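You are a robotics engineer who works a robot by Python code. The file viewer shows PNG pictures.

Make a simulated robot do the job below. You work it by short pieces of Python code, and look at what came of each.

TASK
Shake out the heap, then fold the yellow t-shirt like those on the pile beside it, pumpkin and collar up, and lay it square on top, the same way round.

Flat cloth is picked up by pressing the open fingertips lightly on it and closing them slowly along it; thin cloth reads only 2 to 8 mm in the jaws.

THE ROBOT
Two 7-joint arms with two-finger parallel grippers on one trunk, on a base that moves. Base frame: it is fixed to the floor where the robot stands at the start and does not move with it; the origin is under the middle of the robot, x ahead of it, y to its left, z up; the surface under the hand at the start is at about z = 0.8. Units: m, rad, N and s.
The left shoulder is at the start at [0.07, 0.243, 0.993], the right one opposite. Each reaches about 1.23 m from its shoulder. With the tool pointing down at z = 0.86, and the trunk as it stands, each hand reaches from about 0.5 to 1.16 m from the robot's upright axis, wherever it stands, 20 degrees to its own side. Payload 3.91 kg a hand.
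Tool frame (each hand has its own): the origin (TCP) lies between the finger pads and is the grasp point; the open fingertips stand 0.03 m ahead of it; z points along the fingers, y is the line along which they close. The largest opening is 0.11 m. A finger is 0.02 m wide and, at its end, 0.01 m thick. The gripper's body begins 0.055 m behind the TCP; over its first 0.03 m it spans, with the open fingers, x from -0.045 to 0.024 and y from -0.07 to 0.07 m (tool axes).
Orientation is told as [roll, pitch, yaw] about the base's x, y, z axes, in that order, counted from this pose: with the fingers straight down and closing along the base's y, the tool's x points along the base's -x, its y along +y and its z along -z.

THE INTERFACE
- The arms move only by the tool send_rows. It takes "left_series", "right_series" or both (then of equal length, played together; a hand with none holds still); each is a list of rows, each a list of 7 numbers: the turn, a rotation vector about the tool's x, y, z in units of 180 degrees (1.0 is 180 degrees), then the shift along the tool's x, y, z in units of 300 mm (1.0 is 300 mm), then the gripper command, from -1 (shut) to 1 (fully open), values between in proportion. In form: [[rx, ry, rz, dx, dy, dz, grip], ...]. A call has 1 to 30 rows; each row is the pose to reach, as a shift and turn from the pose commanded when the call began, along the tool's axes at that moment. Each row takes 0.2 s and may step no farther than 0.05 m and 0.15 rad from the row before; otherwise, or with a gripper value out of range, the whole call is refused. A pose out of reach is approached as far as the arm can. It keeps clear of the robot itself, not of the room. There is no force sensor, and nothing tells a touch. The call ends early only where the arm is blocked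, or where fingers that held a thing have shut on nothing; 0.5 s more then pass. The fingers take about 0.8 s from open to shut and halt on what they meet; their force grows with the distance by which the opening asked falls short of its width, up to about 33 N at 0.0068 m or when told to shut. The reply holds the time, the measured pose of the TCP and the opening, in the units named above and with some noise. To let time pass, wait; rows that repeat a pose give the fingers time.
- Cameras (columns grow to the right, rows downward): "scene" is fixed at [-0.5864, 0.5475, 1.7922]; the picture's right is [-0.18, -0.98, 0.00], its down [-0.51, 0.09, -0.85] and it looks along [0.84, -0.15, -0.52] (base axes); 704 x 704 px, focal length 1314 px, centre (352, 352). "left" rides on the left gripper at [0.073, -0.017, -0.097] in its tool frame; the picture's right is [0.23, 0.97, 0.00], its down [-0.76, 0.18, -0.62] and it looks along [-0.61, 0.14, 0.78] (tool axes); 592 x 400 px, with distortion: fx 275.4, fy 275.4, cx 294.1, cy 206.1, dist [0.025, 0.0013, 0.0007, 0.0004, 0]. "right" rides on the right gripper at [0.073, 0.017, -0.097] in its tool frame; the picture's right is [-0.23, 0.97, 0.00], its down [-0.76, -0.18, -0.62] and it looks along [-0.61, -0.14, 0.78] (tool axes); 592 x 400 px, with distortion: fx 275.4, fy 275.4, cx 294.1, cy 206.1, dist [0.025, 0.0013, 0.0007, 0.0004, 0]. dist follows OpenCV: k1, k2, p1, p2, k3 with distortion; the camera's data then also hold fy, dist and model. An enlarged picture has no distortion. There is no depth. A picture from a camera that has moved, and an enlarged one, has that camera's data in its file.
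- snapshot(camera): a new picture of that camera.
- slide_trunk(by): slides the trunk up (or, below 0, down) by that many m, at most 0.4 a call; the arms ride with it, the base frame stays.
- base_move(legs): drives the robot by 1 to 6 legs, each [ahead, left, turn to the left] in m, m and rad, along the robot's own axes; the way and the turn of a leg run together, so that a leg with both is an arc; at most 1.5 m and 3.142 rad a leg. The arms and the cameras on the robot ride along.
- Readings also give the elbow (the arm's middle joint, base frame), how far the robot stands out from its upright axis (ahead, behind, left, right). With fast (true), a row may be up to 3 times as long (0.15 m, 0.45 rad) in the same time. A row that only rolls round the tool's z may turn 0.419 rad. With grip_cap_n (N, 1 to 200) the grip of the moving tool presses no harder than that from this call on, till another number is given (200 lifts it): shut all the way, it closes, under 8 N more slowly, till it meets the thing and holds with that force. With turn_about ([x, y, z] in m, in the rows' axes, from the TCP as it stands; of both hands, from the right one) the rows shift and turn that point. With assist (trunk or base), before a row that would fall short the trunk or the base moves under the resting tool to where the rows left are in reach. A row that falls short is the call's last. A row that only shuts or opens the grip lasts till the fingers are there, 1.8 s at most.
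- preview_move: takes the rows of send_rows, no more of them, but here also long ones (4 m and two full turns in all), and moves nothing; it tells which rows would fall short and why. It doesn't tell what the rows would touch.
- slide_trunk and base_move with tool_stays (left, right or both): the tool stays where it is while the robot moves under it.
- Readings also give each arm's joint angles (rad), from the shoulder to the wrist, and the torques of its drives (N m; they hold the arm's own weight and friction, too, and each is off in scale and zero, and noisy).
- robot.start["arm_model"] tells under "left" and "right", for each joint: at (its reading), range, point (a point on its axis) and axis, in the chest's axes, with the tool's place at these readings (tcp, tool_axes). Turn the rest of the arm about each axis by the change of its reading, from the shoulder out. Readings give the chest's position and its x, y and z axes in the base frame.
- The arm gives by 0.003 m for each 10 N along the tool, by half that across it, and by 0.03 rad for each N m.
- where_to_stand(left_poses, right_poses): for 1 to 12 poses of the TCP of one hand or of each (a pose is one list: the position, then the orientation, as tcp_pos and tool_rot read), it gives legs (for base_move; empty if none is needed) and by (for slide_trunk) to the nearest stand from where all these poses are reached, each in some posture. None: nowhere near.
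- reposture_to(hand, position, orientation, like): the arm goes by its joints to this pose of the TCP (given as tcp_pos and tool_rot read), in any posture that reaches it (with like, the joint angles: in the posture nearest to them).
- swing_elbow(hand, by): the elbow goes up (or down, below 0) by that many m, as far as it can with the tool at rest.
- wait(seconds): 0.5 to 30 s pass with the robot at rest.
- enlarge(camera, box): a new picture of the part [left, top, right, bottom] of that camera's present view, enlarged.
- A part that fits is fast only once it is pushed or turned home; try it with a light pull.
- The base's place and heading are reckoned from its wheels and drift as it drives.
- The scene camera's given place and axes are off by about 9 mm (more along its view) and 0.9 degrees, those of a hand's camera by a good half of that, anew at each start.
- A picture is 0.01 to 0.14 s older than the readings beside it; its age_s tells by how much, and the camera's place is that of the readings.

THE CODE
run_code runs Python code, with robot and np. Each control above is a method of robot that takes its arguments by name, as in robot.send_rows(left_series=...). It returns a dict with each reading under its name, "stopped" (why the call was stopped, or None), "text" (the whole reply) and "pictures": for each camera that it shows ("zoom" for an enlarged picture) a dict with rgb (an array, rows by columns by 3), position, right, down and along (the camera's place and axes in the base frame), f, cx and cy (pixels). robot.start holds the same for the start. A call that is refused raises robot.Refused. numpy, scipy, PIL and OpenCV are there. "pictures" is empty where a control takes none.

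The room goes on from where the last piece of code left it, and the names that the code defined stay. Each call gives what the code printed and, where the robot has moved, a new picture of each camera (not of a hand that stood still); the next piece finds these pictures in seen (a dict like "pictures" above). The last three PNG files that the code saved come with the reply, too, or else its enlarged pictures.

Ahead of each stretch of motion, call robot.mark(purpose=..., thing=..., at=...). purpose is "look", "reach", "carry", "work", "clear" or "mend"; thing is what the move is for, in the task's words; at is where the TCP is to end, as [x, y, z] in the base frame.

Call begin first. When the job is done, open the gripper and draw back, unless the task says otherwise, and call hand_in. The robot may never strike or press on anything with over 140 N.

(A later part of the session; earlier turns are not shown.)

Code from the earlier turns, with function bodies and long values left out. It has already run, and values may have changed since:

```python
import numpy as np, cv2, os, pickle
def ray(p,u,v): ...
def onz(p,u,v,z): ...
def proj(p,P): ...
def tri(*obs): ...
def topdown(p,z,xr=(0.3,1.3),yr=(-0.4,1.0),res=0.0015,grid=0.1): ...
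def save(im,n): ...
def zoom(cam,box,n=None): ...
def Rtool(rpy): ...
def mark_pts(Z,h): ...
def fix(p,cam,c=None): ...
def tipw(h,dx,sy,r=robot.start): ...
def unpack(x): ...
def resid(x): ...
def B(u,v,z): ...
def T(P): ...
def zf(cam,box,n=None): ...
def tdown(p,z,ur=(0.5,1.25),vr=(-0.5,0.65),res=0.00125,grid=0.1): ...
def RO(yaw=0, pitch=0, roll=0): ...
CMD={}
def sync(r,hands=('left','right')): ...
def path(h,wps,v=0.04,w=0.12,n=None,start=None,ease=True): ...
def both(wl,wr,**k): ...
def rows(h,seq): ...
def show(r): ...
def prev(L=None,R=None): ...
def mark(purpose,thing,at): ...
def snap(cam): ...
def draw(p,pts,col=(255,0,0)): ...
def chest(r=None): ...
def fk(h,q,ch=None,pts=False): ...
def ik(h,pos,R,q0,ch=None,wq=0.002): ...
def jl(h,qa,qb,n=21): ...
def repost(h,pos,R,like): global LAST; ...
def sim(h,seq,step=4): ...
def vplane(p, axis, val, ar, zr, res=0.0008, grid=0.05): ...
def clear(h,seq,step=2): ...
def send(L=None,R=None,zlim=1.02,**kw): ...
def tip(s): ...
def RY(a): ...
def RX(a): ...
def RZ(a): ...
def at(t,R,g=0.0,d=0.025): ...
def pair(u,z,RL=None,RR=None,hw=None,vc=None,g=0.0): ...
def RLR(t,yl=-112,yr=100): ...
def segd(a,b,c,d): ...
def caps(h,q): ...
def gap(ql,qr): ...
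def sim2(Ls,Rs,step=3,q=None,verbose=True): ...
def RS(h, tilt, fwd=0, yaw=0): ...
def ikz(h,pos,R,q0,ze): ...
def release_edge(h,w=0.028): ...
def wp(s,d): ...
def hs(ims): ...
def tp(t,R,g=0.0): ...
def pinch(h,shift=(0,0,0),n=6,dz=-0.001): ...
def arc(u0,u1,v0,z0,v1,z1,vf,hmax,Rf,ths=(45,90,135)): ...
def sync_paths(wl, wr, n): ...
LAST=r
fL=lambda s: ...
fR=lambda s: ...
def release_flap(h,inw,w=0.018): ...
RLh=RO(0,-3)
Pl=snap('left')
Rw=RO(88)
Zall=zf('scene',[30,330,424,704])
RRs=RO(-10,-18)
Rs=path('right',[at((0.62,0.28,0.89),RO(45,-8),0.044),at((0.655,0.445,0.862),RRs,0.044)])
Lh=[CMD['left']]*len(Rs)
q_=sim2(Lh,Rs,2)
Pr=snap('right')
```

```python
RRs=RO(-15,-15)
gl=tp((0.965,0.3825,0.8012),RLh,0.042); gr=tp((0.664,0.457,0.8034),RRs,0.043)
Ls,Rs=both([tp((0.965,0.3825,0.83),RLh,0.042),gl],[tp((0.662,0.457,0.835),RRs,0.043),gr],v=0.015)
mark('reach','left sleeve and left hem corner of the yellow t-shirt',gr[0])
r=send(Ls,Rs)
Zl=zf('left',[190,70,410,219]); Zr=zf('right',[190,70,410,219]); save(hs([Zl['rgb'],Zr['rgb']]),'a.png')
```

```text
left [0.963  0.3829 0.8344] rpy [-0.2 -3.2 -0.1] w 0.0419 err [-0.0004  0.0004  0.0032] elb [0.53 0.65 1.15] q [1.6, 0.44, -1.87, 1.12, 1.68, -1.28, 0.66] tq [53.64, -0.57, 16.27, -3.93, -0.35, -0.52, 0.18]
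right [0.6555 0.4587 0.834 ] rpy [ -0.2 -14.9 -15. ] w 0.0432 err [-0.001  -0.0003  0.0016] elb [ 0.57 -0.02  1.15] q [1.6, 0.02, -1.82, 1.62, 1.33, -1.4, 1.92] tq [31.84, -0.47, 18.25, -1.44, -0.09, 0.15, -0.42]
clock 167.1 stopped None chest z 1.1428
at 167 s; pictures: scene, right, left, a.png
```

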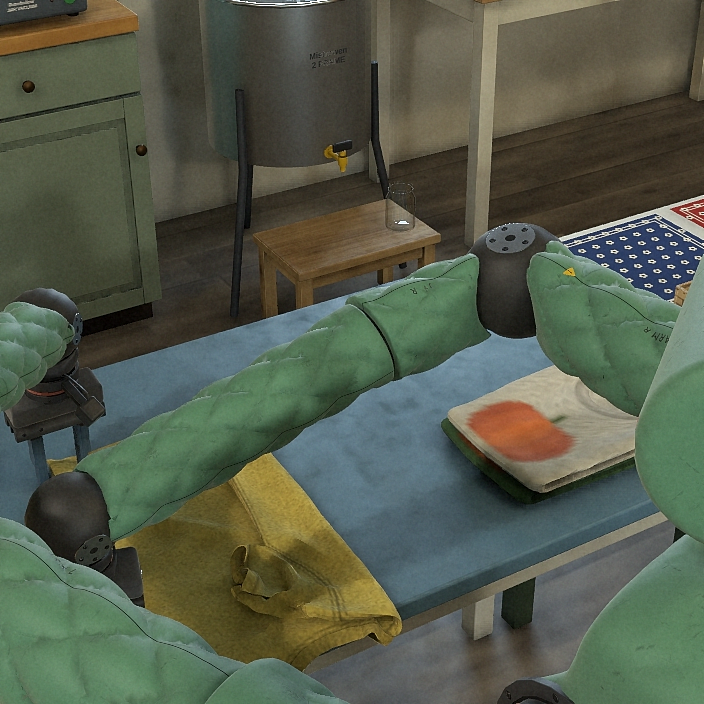

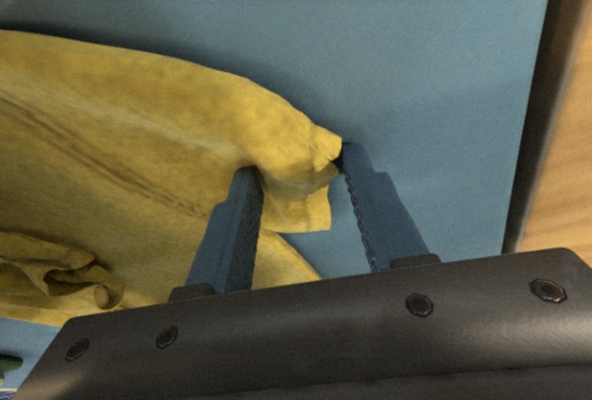

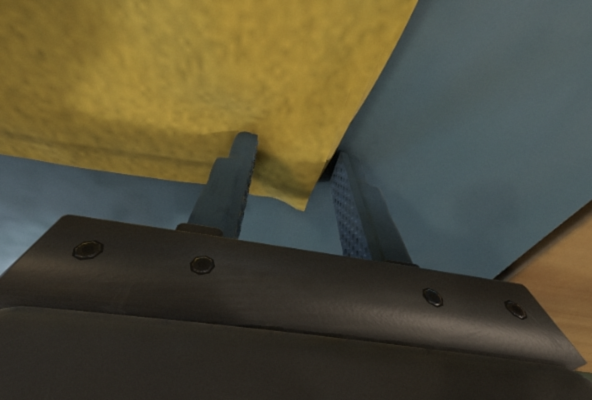

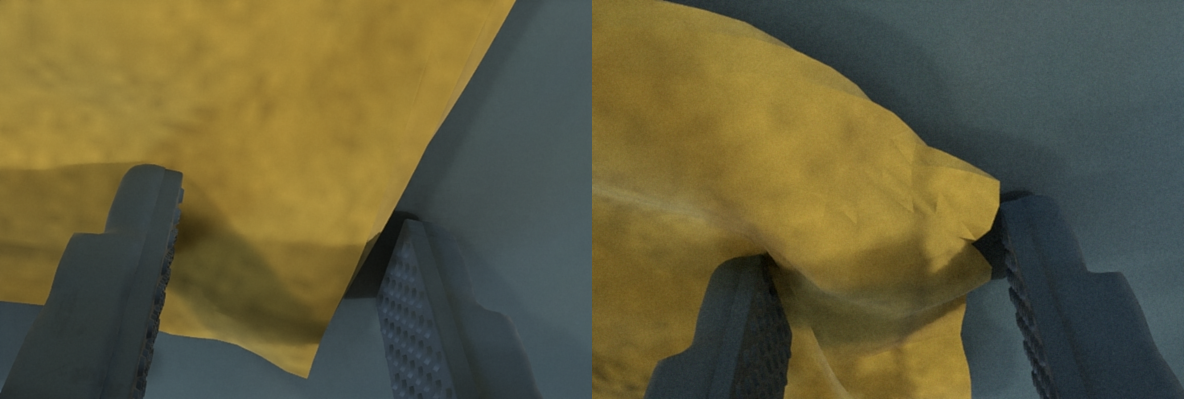

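```python
r=send(pinch('left',(0,-0.013,0),dz=0.001),pinch('right',(-0.003,-0.012,0),dz=0.0))
Zl=zf('left',[190,70,410,219]); Zr=zf('right',[190,70,410,219]); save(hs([Zl['rgb'],Zr['rgb']]),'a.png')
```

```text
left [0.9636 0.3701 0.8345] rpy [-0.1 -3.1 -0.1] w 0.0031 err [0.0002 0.0006 0.0023] elb [0.54 0.64 1.15] q [1.6, 0.43, -1.86, 1.12, 1.68, -1.28, 0.67] tq [53.38, -2.16, 16.49, -3.15, 0.04, -0.18, 0.23]
right [0.6527 0.4466 0.834 ] rpy [ -0.2 -15.  -15.1] w 0.0039 err [-0.0008 -0.0004  0.0016] elb [ 0.57 -0.03  1.16] q [1.61, 0.04, -1.83, 1.65, 1.33, -1.4, 1.93] tq [31.9, -0.16, 18.44, -2.36, -0.03, 0.01, -0.23]
clock 168.7 stopped None chest z 1.1425
at 169 s; pictures: scene, right, left, a.png
```

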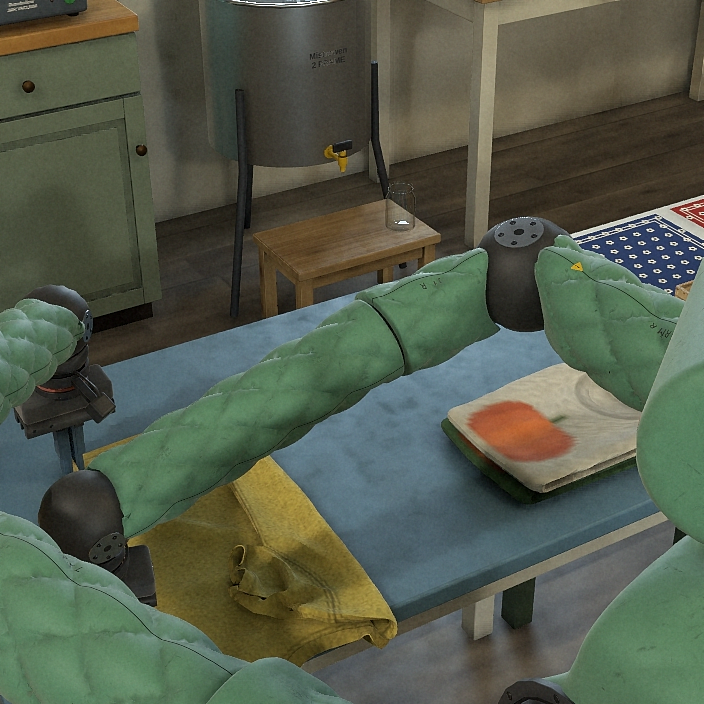

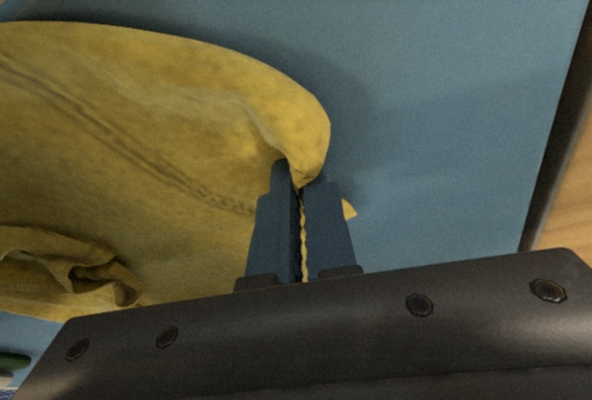

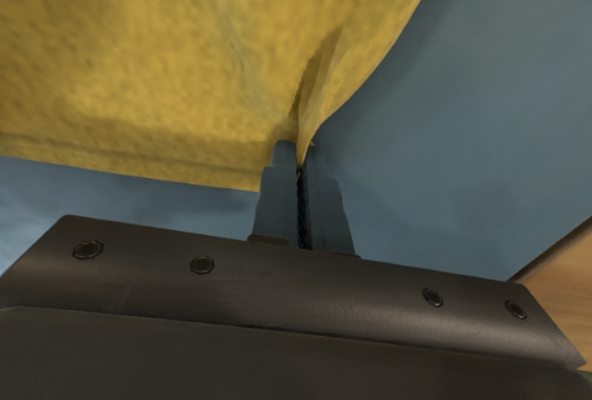

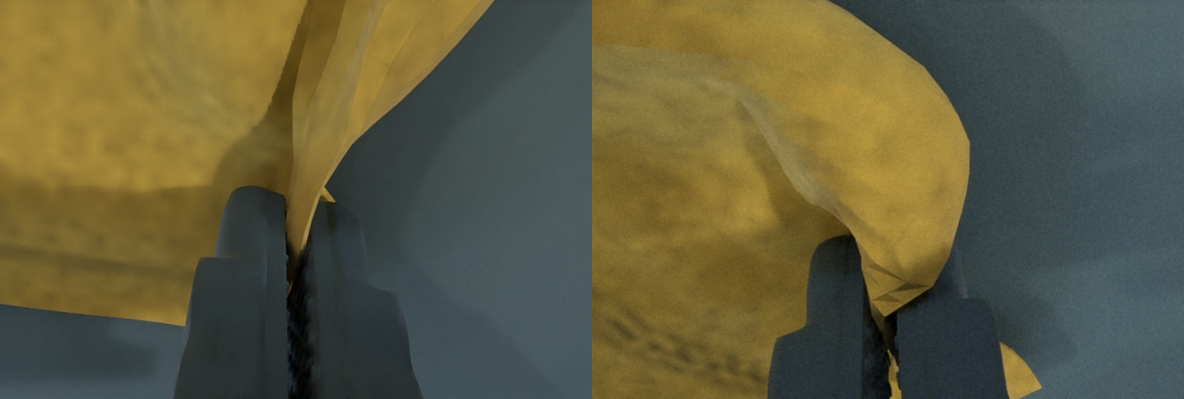

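```python
gL=lambda s:RX(40*s)@RO(0,-3-5*s); gR=lambda s:RZ(-15+25*s)@RX(40*s)@RO(0,-15*(1-s)-0*s)
wl=[tp((0.965,0.367,0.822),gL(0.12)),tp((0.965,0.353,0.833),gL(0.35)),tp((0.965,0.338,0.835),gL(0.6)),tp((0.965,0.324,0.828),gL(0.8)),tp((0.965,0.316,0.817),gL(1.0))]
wr=[tp((0.661,0.441,0.83),gR(0.12)),tp((0.661,0.405,0.875),gR(0.35)),tp((0.661,0.35,0.892),gR(0.6)),tp((0.661,0.30,0.868),gR(0.8)),tp((0.661,0.274,0.83),gR(1.0))]
Ls,Rs=sync_paths(wl,wr,18)
sim2(Ls,Rs,2); prev(Ls,Rs)
mark('work','left side of the yellow t-shirt, folded in',Rs[-1][0])
r=send(Ls,Rs,zlim=1.05)
Ps=snap('scene'); Pl=snap('left'); Pr=snap('right'); Zall=zf('scene',[30,330,424,704])
save(hs([tdown(p,0.81,(0.48,1.04),(0.08,0.52),0.0009,0.05) for p in (Zall,Pl,Pr)]),'a.png')
```

```text
gap [0.03, 0.03, 0.03, 0.04, 0.06, 0.07, 0.08, 0.09, 0.09, 0.09] err [0. 0.] elbow z [1.14 1.03] 
  qL [1.66, 0.11, -2.15, 0.98, 1.4, -1.58, 0.83] qR [1.33, 0.62, -1.53, 1.84, 1.75, -0.93, 0.92]
every row is in reach
Traceback (most recent call last):
  File "code76", line 8, in <module>
    r=send(Ls,Rs,zlim=1.05)
  File "code28", line 14, in send
    if c[0]<zlim or c[1]>0.004: raise RuntimeError(f'{h} elbow low or out of reach: {c}')
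                                ^^^^^^^^^^^^^^^^^^^^^^^^^^^^^^^^^^^^^^^^^^^^^^^^^^^^^^^^^
RuntimeError: right elbow low or out of reach: (np.float64(1.03), np.float64(0.0), [1.33, 0.62, -1.53, 1.84, 1.75, -0.93, 0.92])
at 169 s; pictures: scene
```

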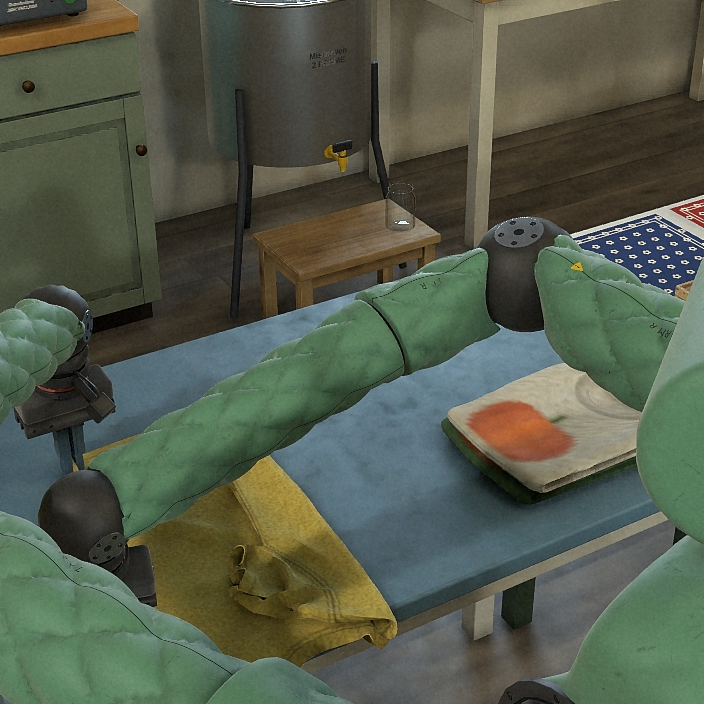

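```python
mark('work','left side of the yellow t-shirt, folded in',Rs[-1][0])
r=send(Ls,Rs,zlim=1.01)
Ps=snap('scene'); Pl=snap('left'); Pr=snap('right'); Zall=zf('scene',[30,330,424,704])
save(hs([tdown(p,0.81,(0.48,1.04),(0.08,0.52),0.0009,0.05) for p in (Zall,Pl,Pr)]),'a.png')
```

```text
left [0.9607 0.296  0.8396] rpy [40.3 -6.2 -5.1] w 0.0031 err [-0.0001 -0.0009 -0.0002] elb [0.57 0.48 1.18] q [1.68, 0.12, -2.15, 1.02, 1.4, -1.58, 0.86] tq [61.11, 0.64, 15.08, -8.39, -0.74, -0.81, 0.21]
right [0.6638 0.255  0.8534] rpy [39.9  0.2  9.9] w 0.0039 err [-0.0005 -0.      0.0004] elb [ 0.48 -0.33  1.04] q [1.35, 0.62, -1.55, 1.87, 1.75, -0.92, 0.94] tq [32.8, 3.0, 20.21, 2.41, 0.17, 1.11, -0.28]
clock 173.4 stopped None chest z 1.1431
at 173 s; pictures: scene, right, left, a.png
```

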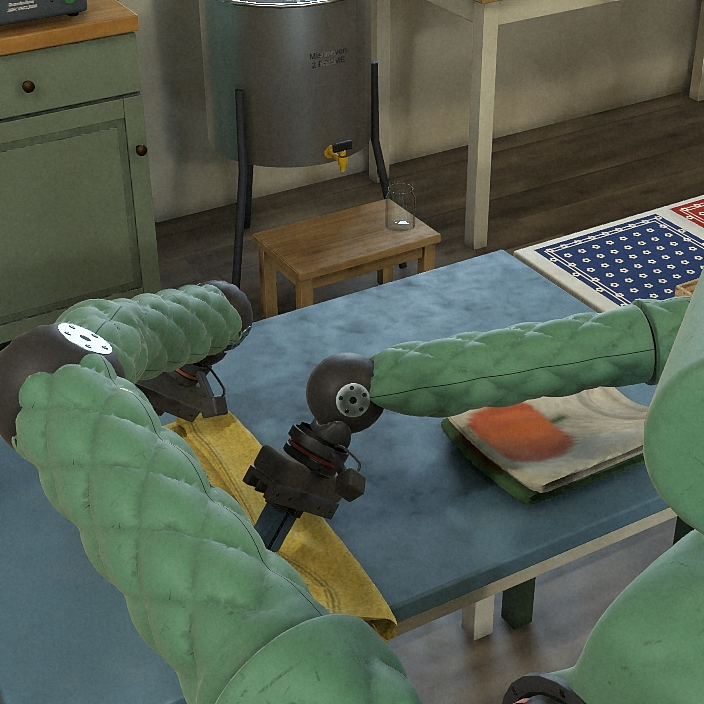

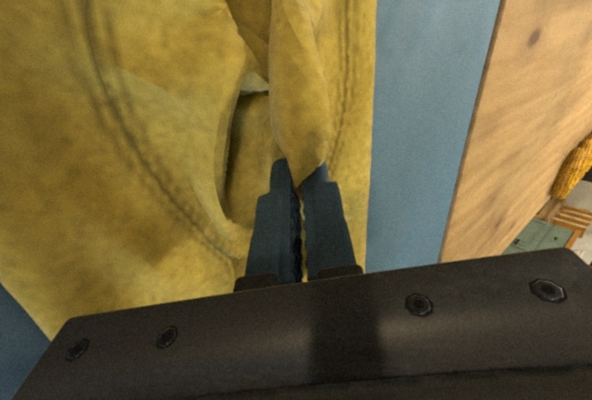

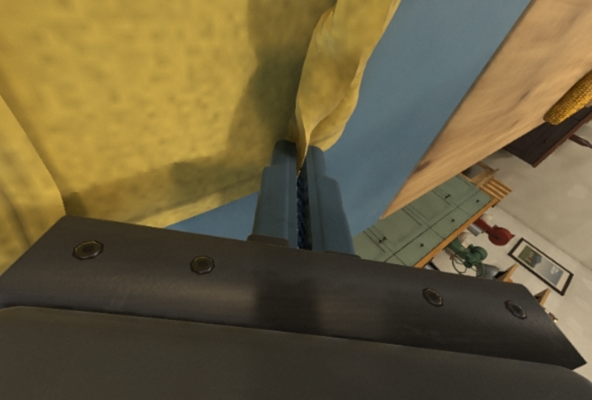

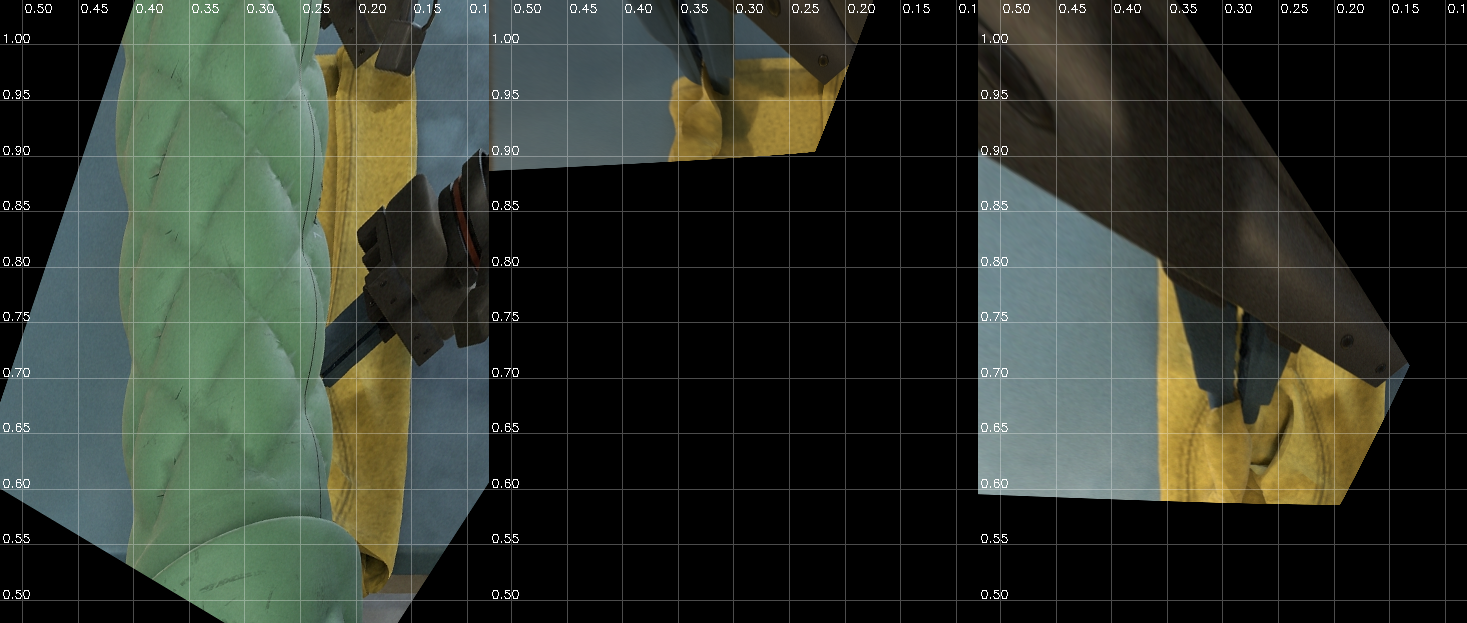

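```python
Zl=zf('left',[180,0,480,203]); Zr=zf('right',[170,0,470,203]); save(hs([Zl['rgb'],Zr['rgb']]),'a.png')
for z in (0.808,0.815,0.822):
    print(z,[T(onz(Pl,*uv,z))[:2].round(3).tolist() for uv in ((401,0),(358,100),(330,148))],[T(onz(Pr,*uv,z))[:2].round(3).tolist() for uv in ((376,0),(372,130),(365,265))])
print(T(Pl['position']),T(Pr['position']))
```

```text
0.808 [[0.895, 0.363], [0.942, 0.362], [0.973, 0.353]] [[0.59, 0.358], [0.665, 0.362], [0.8, 0.361]]
0.815 [[0.894, 0.352], [0.937, 0.351], [0.966, 0.343]] [[0.59, 0.349], [0.662, 0.352], [0.789, 0.352]]
0.822 [[0.893, 0.341], [0.932, 0.34], [0.958, 0.333]] [[0.591, 0.34], [0.658, 0.343], [0.778, 0.343]]
[0.8783864  0.22679105 0.89528618] [0.60039589 0.19549481 0.93226757]
at 173 s; pictures: a.png
```

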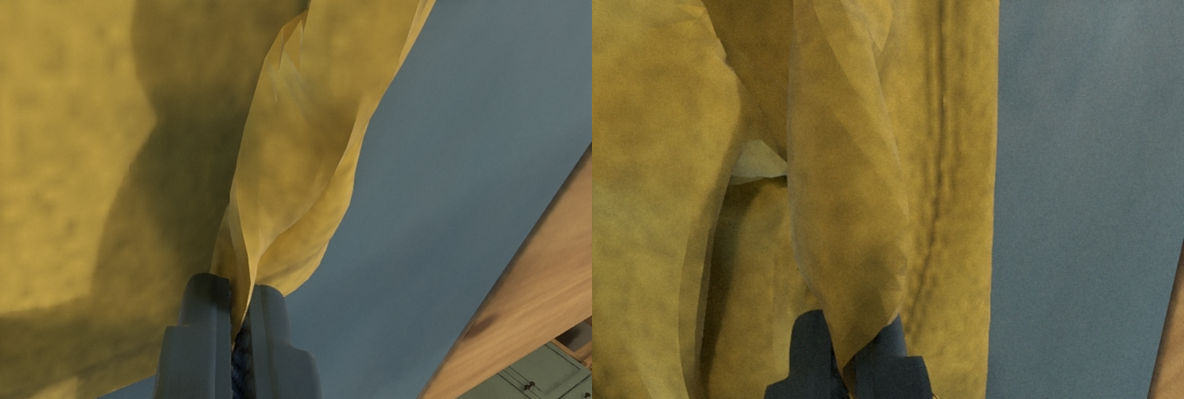

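```python
pl,Rl,_=CMD['left']; pr,Rr,_=CMD['right']
pre_l=[(pl+[0,-0.004,-0.001],Rl,0.0),(pl+[0,-0.008,-0.002],Rl,0.0)]; pre_r=[(pr+[0,-0.004,-0.002],Rr,0.0),(pr+[0,-0.008,-0.004],Rr,0.0)]
sv=dict(CMD); CMD['left']=pre_l[-1]; CMD['right']=pre_r[-1]
l0=pre_l+release_flap('left',(0,-1,0)); r0=pre_r+release_flap('right',(0,-1,0)); CMD.update(sv)
wl=[(l0[-1][0]+[-0.005,-0.012,0.05],RO(0,-8,30),0.03),at((0.86,0.42,1.0),RO(0,-3,0),0.044)]
wr=[(r0[-1][0]+[0,-0.025,0.05],RO(10,0,30),0.03),at((0.76,0.10,1.0),RO(5,-3,0),0.044)]
n=max(len(path('left',wl,start=l0[-1])),len(path('right',wr,start=r0[-1])))
Ls=l0+path('left',wl,start=l0[-1],n=n); Rs=r0+path('right',wr,start=r0[-1],n=n)
sim2(Ls,Rs,2); prev(Ls,Rs)
mark('clear','left side of the yellow t-shirt, let go',Rs[-1][0])
r=send(Ls,Rs,zlim=1.01)
Ps=snap('scene'); Pl=snap('left'); Pr=snap('right'); Zall=zf('scene',[60,340,424,704],'b.png')
save(hs([tdown(p,0.81,(0.48,1.04),(0.08,0.44),0.0007,0.05) for p in (Zall,Pl,Pr)]),'a.png')
```

```text
gap [0.09, 0.09, 0.09, 0.09, 0.09, 0.11, 0.12, 0.12, 0.15, 0.16] err [0. 0.] elbow z [1.17 1.03] 
  qL [1.82, 0.67, -1.82, 1.49, 1.74, -1.45, 0.79] qR [1.75, 0.62, -1.67, 1.74, 1.66, -1.53, 1.02]
every row is in reach
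left [0.8584 0.4192 1.0251] rpy [ 0.4 -3.  -0.2] w 0.0432 err [-0.0003 -0.0008  0.0001] elb [0.46 0.75 1.25] q [1.84, 0.66, -1.82, 1.51, 1.74, -1.46, 0.8] tq [51.66, -4.12, 21.1, -5.21, -0.4, -0.27, 0.23]
right [0.7579 0.0998 1.026 ] rpy [ 0.  -3.   5.2] w 0.0429 err [-0.0008 -0.0001  0.001 ] elb [ 0.48 -0.33  1.23] q [1.76, 0.64, -1.67, 1.76, 1.67, -1.52, 1.02] tq [33.51, -4.08, 19.78, -2.45, -0.01, 0.31, -0.4]
clock 178.2 stopped None chest z 1.1421
at 178 s; pictures: scene, right, left, b.png, a.png
```

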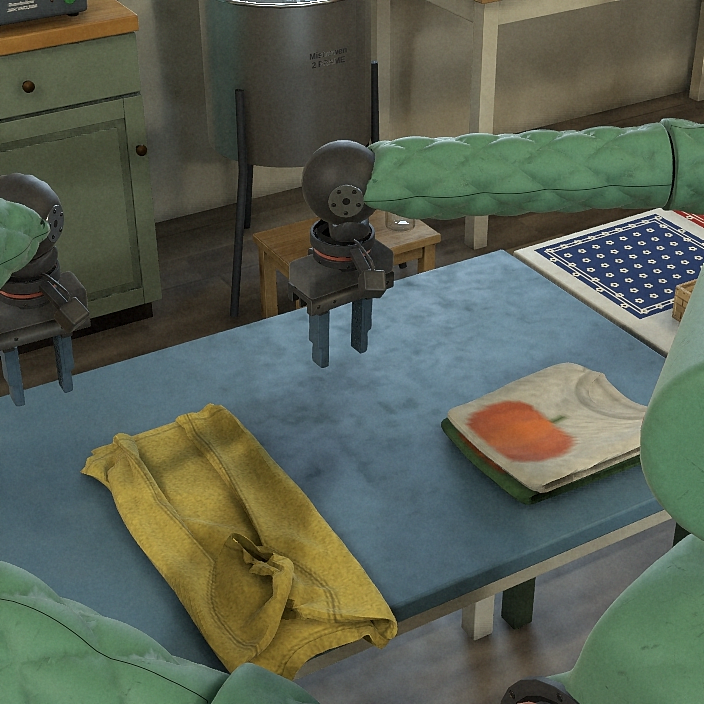

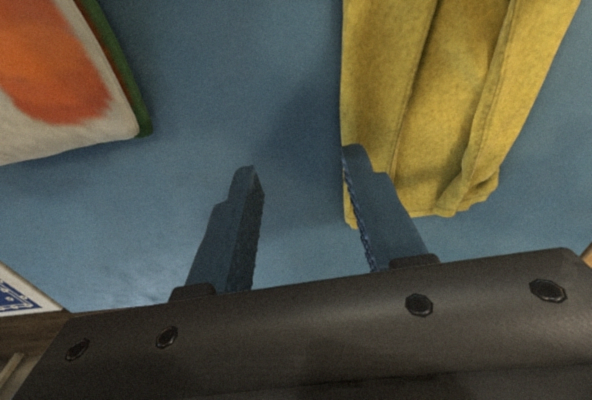

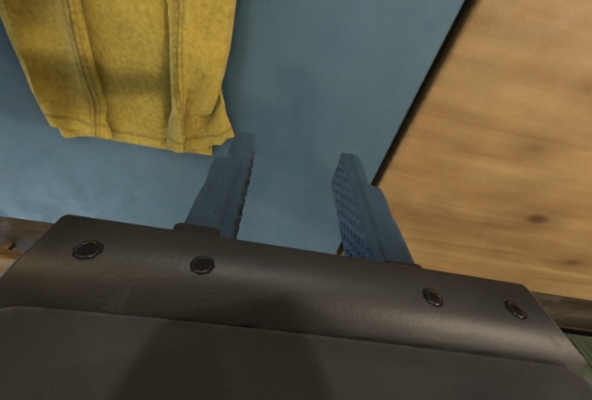

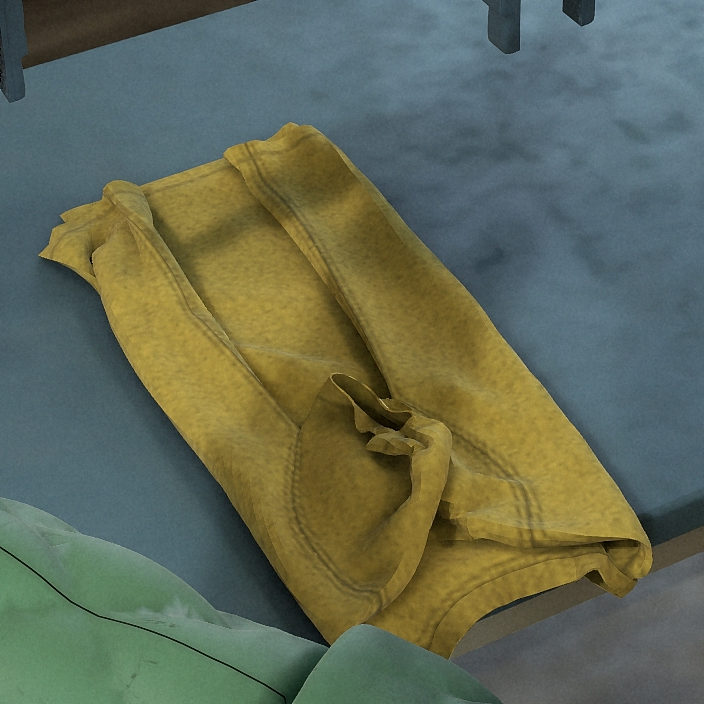

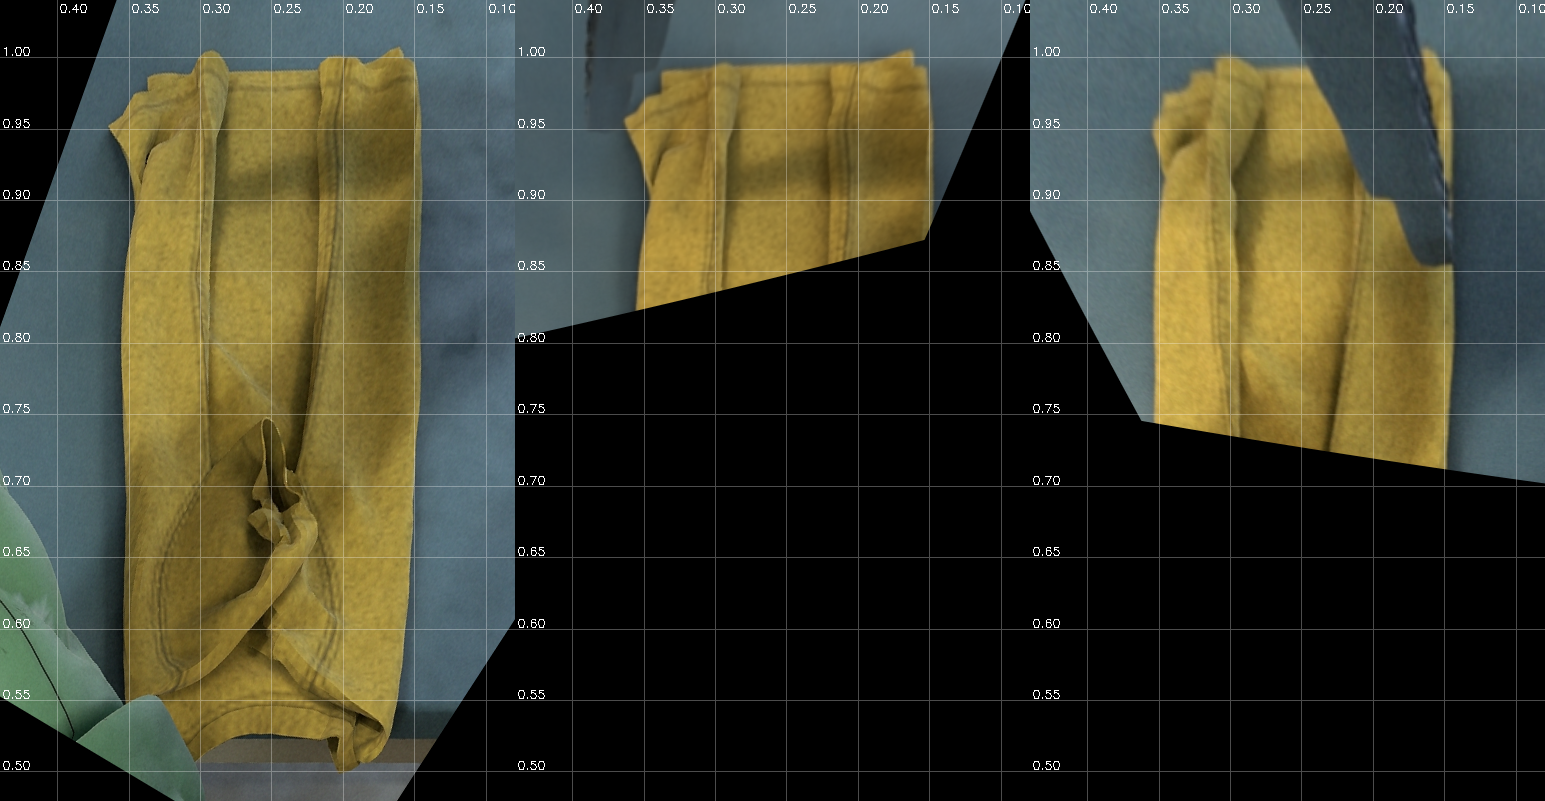

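```python
Zh=zf('scene',[70,370,240,540],'a.png'); Zc=zf('scene',[200,510,330,640],'b.png'); Zl=zf('left',[40,50,260,199]); Zr=zf('right',[330,110,530,245]); save(np.vstack([Zl['rgb'],Zr['rgb']]),'c.png')
```

```text
at 178 s; pictures: a.png, b.png, c.png
```

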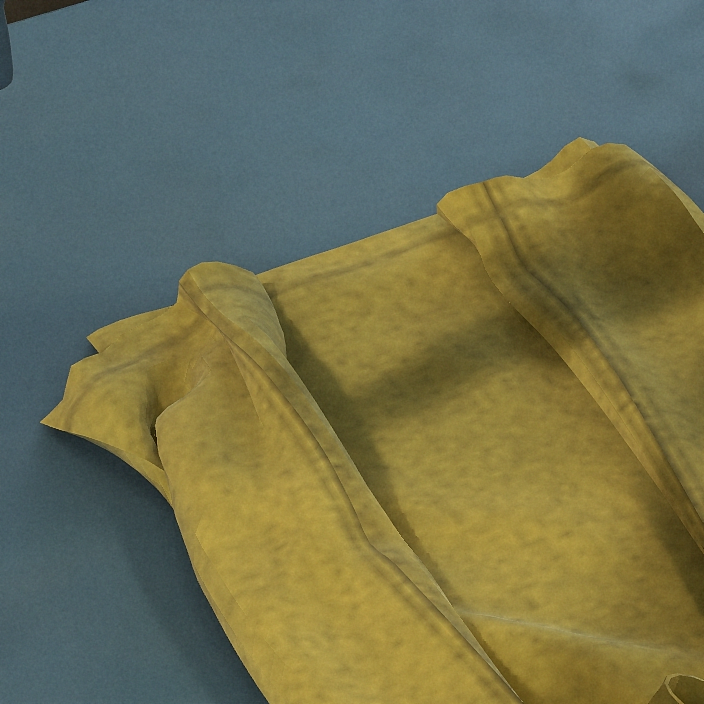

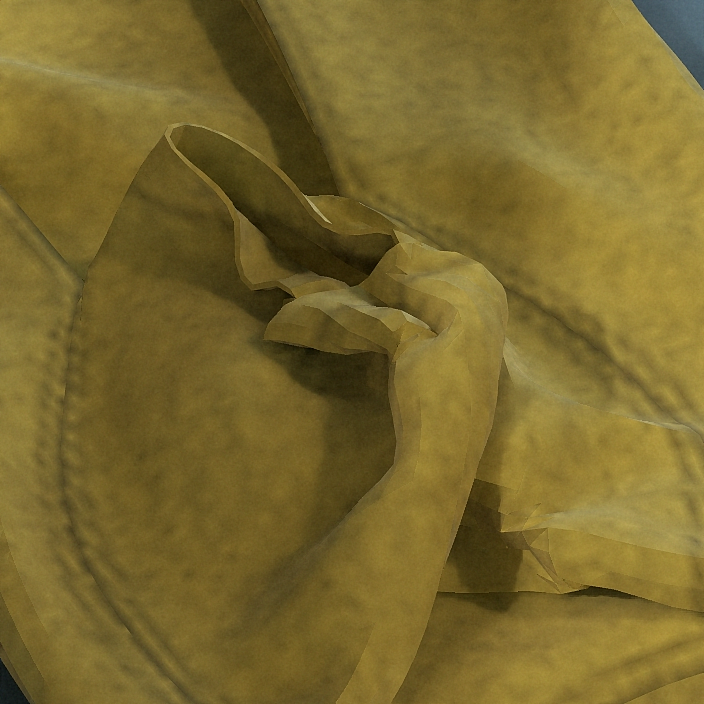

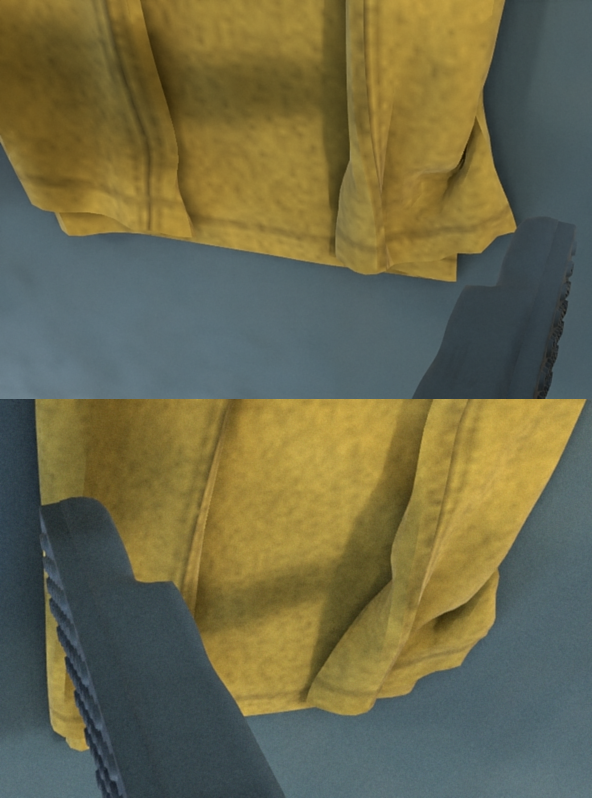

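```python
Rw=RO(88)
RLm=RY(5)@RO(-90,-5); RRm=RY(5)@RO(90,-5)
Ls,Rs=both([at((0.93,0.36,0.93),RO(-50,-4),0.044),at((0.972,0.325,0.87),RLm,0.044)],[tp((0.70,0.23,0.92),RO(55),0.036),tp((0.675,0.288,0.852),Rw,0.036)])
st=path('right',[tp((0.675,0.266,0.829),Rw,0.036),tp((0.675,0.240,0.8165),Rw,0.036)],v=0.012,start=Rs[-1])
st+=path('right',[tp((0.675,0.238,0.86),Rw,0.036)],v=0.025,start=st[-1])
Rs+=st
sim2(Ls,Rs,3); prev(Ls,Rs)
mark('work','left cuff of the yellow t-shirt, pressed flat',Rs[-1][0])
r=send(Ls,Rs,zlim=1.03)
Ps=snap('scene'); Pl=snap('left'); Pr=snap('right'); Zr=zf('right',[150,20,450,223],'a.png')
```

```text
gap [0.16, 0.14, 0.12, 0.12, 0.12, 0.11, 0.13, 0.15, 0.15] err [0. 0.] elbow z [1.14 1.13] 
  qL [1.58, 0.34, -1.72, 0.93, 1.79, -1.48, -1.0] qR [1.61, 0.44, -1.73, 1.81, 1.56, -1.43, -0.16]
every row is in reach
left [0.9737 0.3265 0.8948] rpy [ -5.   -4.8 -89.7] w 0.0432 err [-0.0005 -0.0007 -0.    ] elb [0.55 0.6  1.15] q [1.59, 0.35, -1.73, 0.97, 1.78, -1.47, -0.97] tq [60.84, -0.48, 17.62, -3.33, -0.17, -0.39, 0.2]
right [0.6739 0.238  0.8905] rpy [ 0.   0.1 88.2] w 0.0359 err [-0.0011 -0.      0.0005] elb [ 0.53 -0.24  1.16] q [1.61, 0.45, -1.71, 1.84, 1.56, -1.44, -0.15] tq [34.55, -0.66, 19.62, 0.57, -0.11, -0.1, -0.12]
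clock 183.9 stopped None chest z 1.141
at 184 s; pictures: scene, right, left, a.png
```

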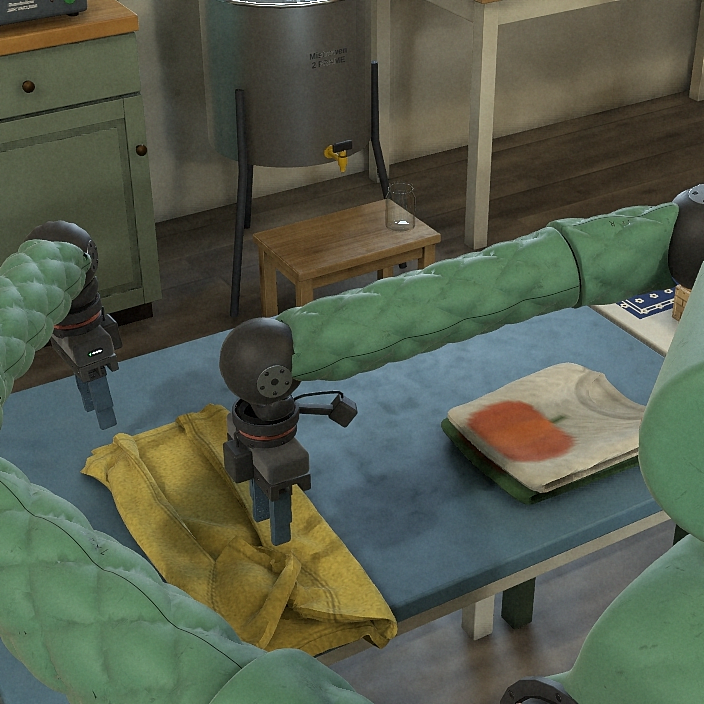

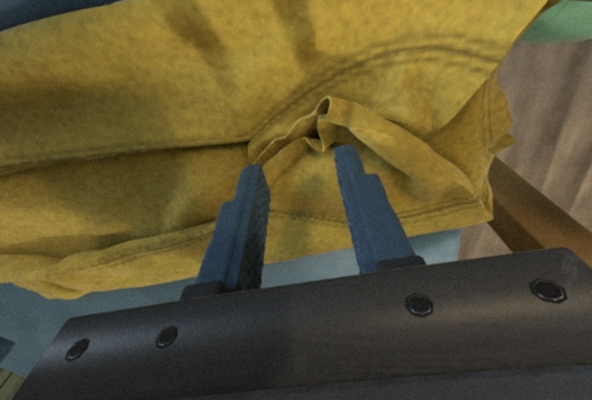

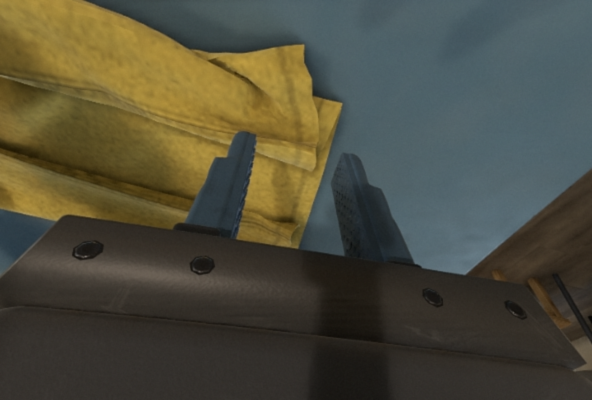

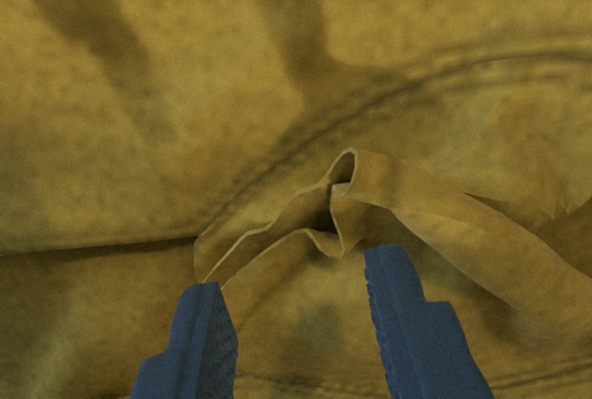

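```python
Rs=path('right',[at((0.85,0.17,0.89),RO(90,-5),0.044),at((0.972,0.168,0.87),RRm,0.044)])
sim2([CMD['left']]*len(Rs),Rs,3); prev(R=Rs)
mark('reach','hem of the yellow t-shirt',Rs[-1][0])
r=send(R=Rs,zlim=1.03)
Ps=snap('scene'); Pl=snap('left'); Pr=snap('right')
save(hs([tdown(Pl,0.808,(0.88,1.06),(0.2,0.4),0.0003,0.02),tdown(Pr,0.808,(0.88,1.06),(0.1,0.3),0.0003,0.02)]),'a.png')
Zl=zf('left',[170,20,430,196]); Zr=zf('right',[170,20,430,196]); save(hs([Zl['rgb'],Zr['rgb']]),'b.png')
```

```text
gap [0.14, 0.1, 0.07, 0.06] err [0. 0.] elbow z [1.14 1.12] 
  qL [1.58, 0.34, -1.73, 0.94, 1.79, -1.47, -0.99] qR [1.54, 0.22, -1.63, 0.87, 1.71, -1.51, -0.92]
every row is in reach
left [0.9734 0.3268 0.8952] rpy [ -5.   -4.8 -89.7] w 0.0432 err [-0.0008 -0.0003  0.0004] elb [0.55 0.6  1.15] q [1.6, 0.35, -1.73, 0.98, 1.78, -1.47, -0.97] tq [60.27, -0.51, 17.54, -3.84, -0.06, -0.44, 0.09]
right [0.9734 0.1657 0.8961] rpy [ 5.  -4.9 89.7] w 0.0437 err [-0.0008 -0.0001  0.0013] elb [ 0.56 -0.14  1.13] q [1.56, 0.25, -1.64, 0.92, 1.72, -1.51, -0.9] tq [40.25, -1.19, 16.08, -1.3, 0.21, 0.25, -0.2]
clock 186.3 stopped None chest z 1.1417
at 186 s; pictures: scene, right, a.png, b.png
```

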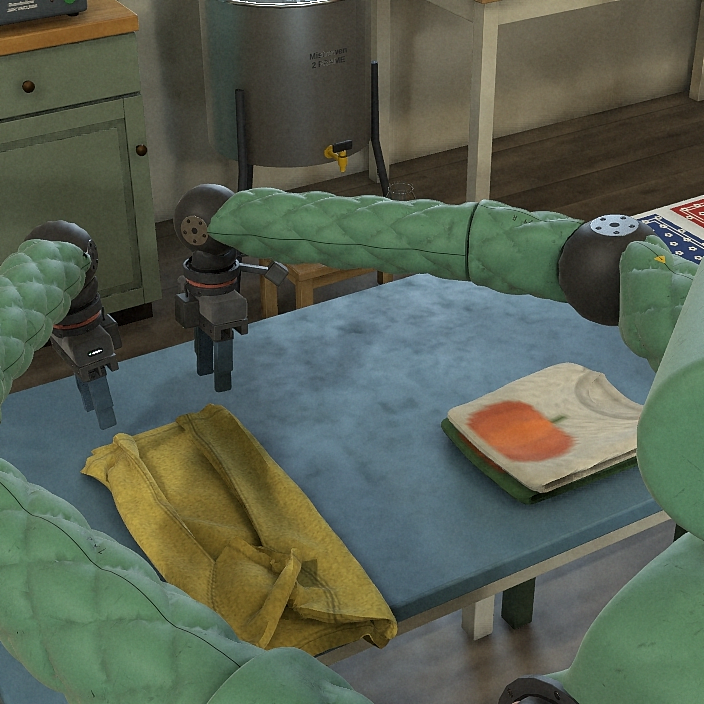

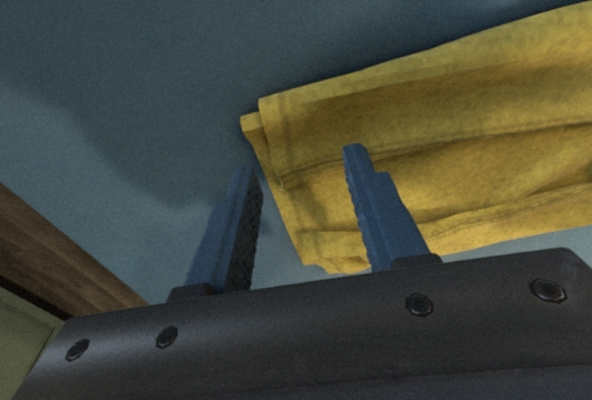

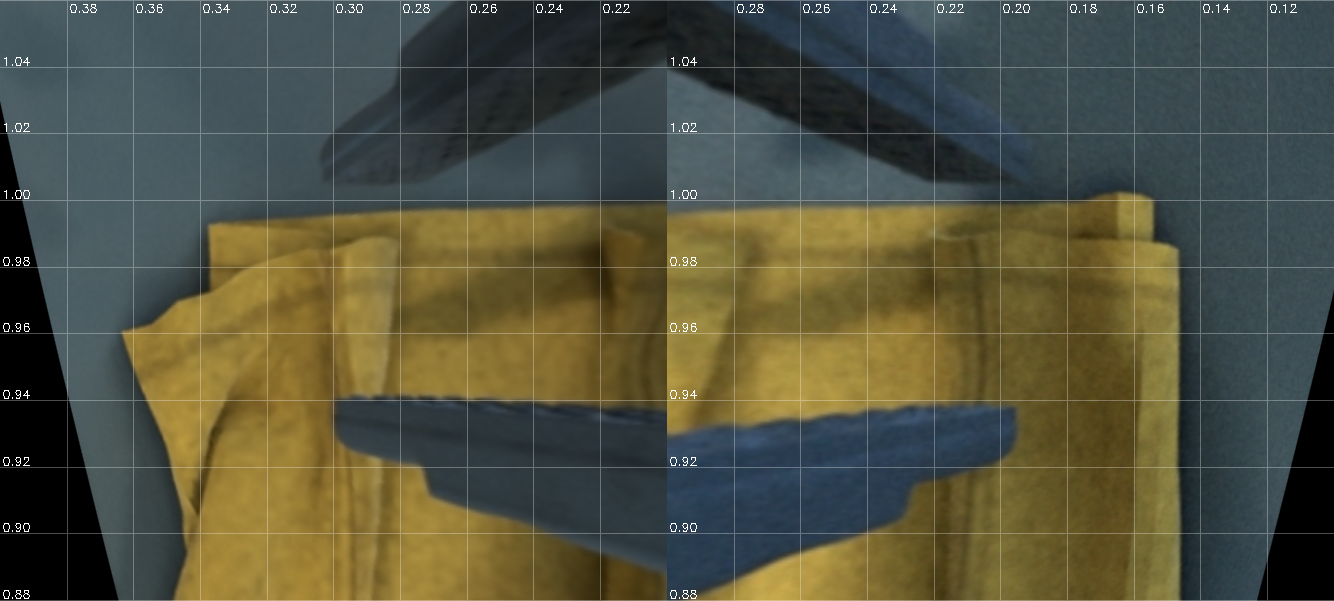

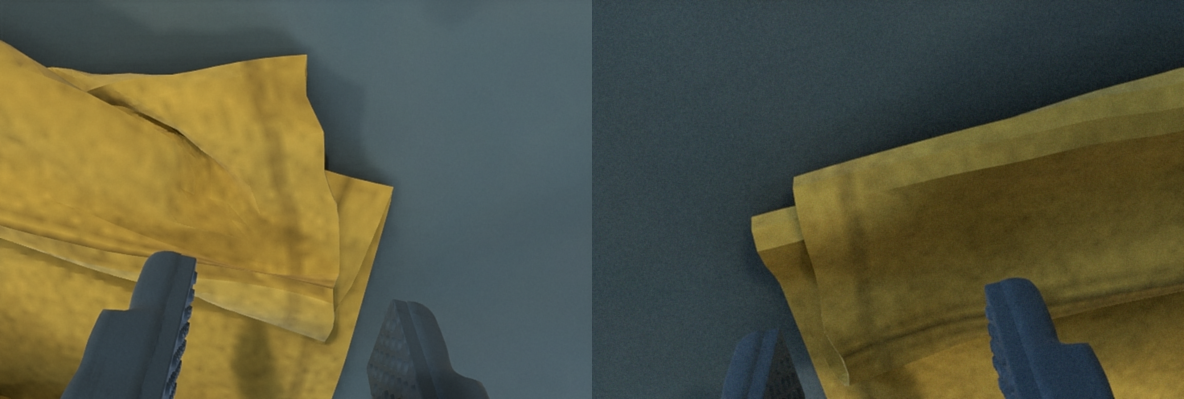

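```python
gl=tp((0.9695,0.322,0.8025),RLm,0.061); gr=tp((0.974,0.171,0.8025),RRm,0.061)
Ls,Rs=both([tp((0.9695,0.322,0.835),RLm,0.061),gl],[tp((0.974,0.171,0.835),RRm,0.061),gr],v=0.015)
Ls=[(p,R,0.061) for p,R,g in Ls]; Rs=[(p,R,0.061) for p,R,g in Rs]
mark('reach','hem of the yellow t-shirt',gr[0])
r=send(Ls,Rs)
Zl=zf('left',[170,50,430,226]); Zr=zf('right',[170,50,430,226]); save(hs([Zl['rgb'],Zr['rgb']]),'b.png'); Zh=zf('scene',[70,360,250,540],'a.png')
```

```text
left [0.9714 0.3242 0.8341] rpy [ -4.9  -4.9 -89.7] w 0.0611 err [-0.0007 -0.0004  0.0018] elb [0.55 0.59 1.12] q [1.53, 0.34, -1.74, 0.96, 1.76, -1.41, -0.98] tq [56.6, -0.25, 16.05, -2.99, -0.11, -0.27, 0.26]
right [0.976  0.1683 0.8342] rpy [ 5.1 -4.8 89.7] w 0.0608 err [-0.0006 -0.0001  0.0019] elb [ 0.57 -0.12  1.1 ] q [1.49, 0.22, -1.64, 0.87, 1.68, -1.46, -0.92] tq [40.52, -2.59, 14.28, -0.74, 0.03, 0.34, -0.38]
clock 187.9 stopped None chest z 1.1429
at 188 s; pictures: scene, right, left, b.png, a.png
```

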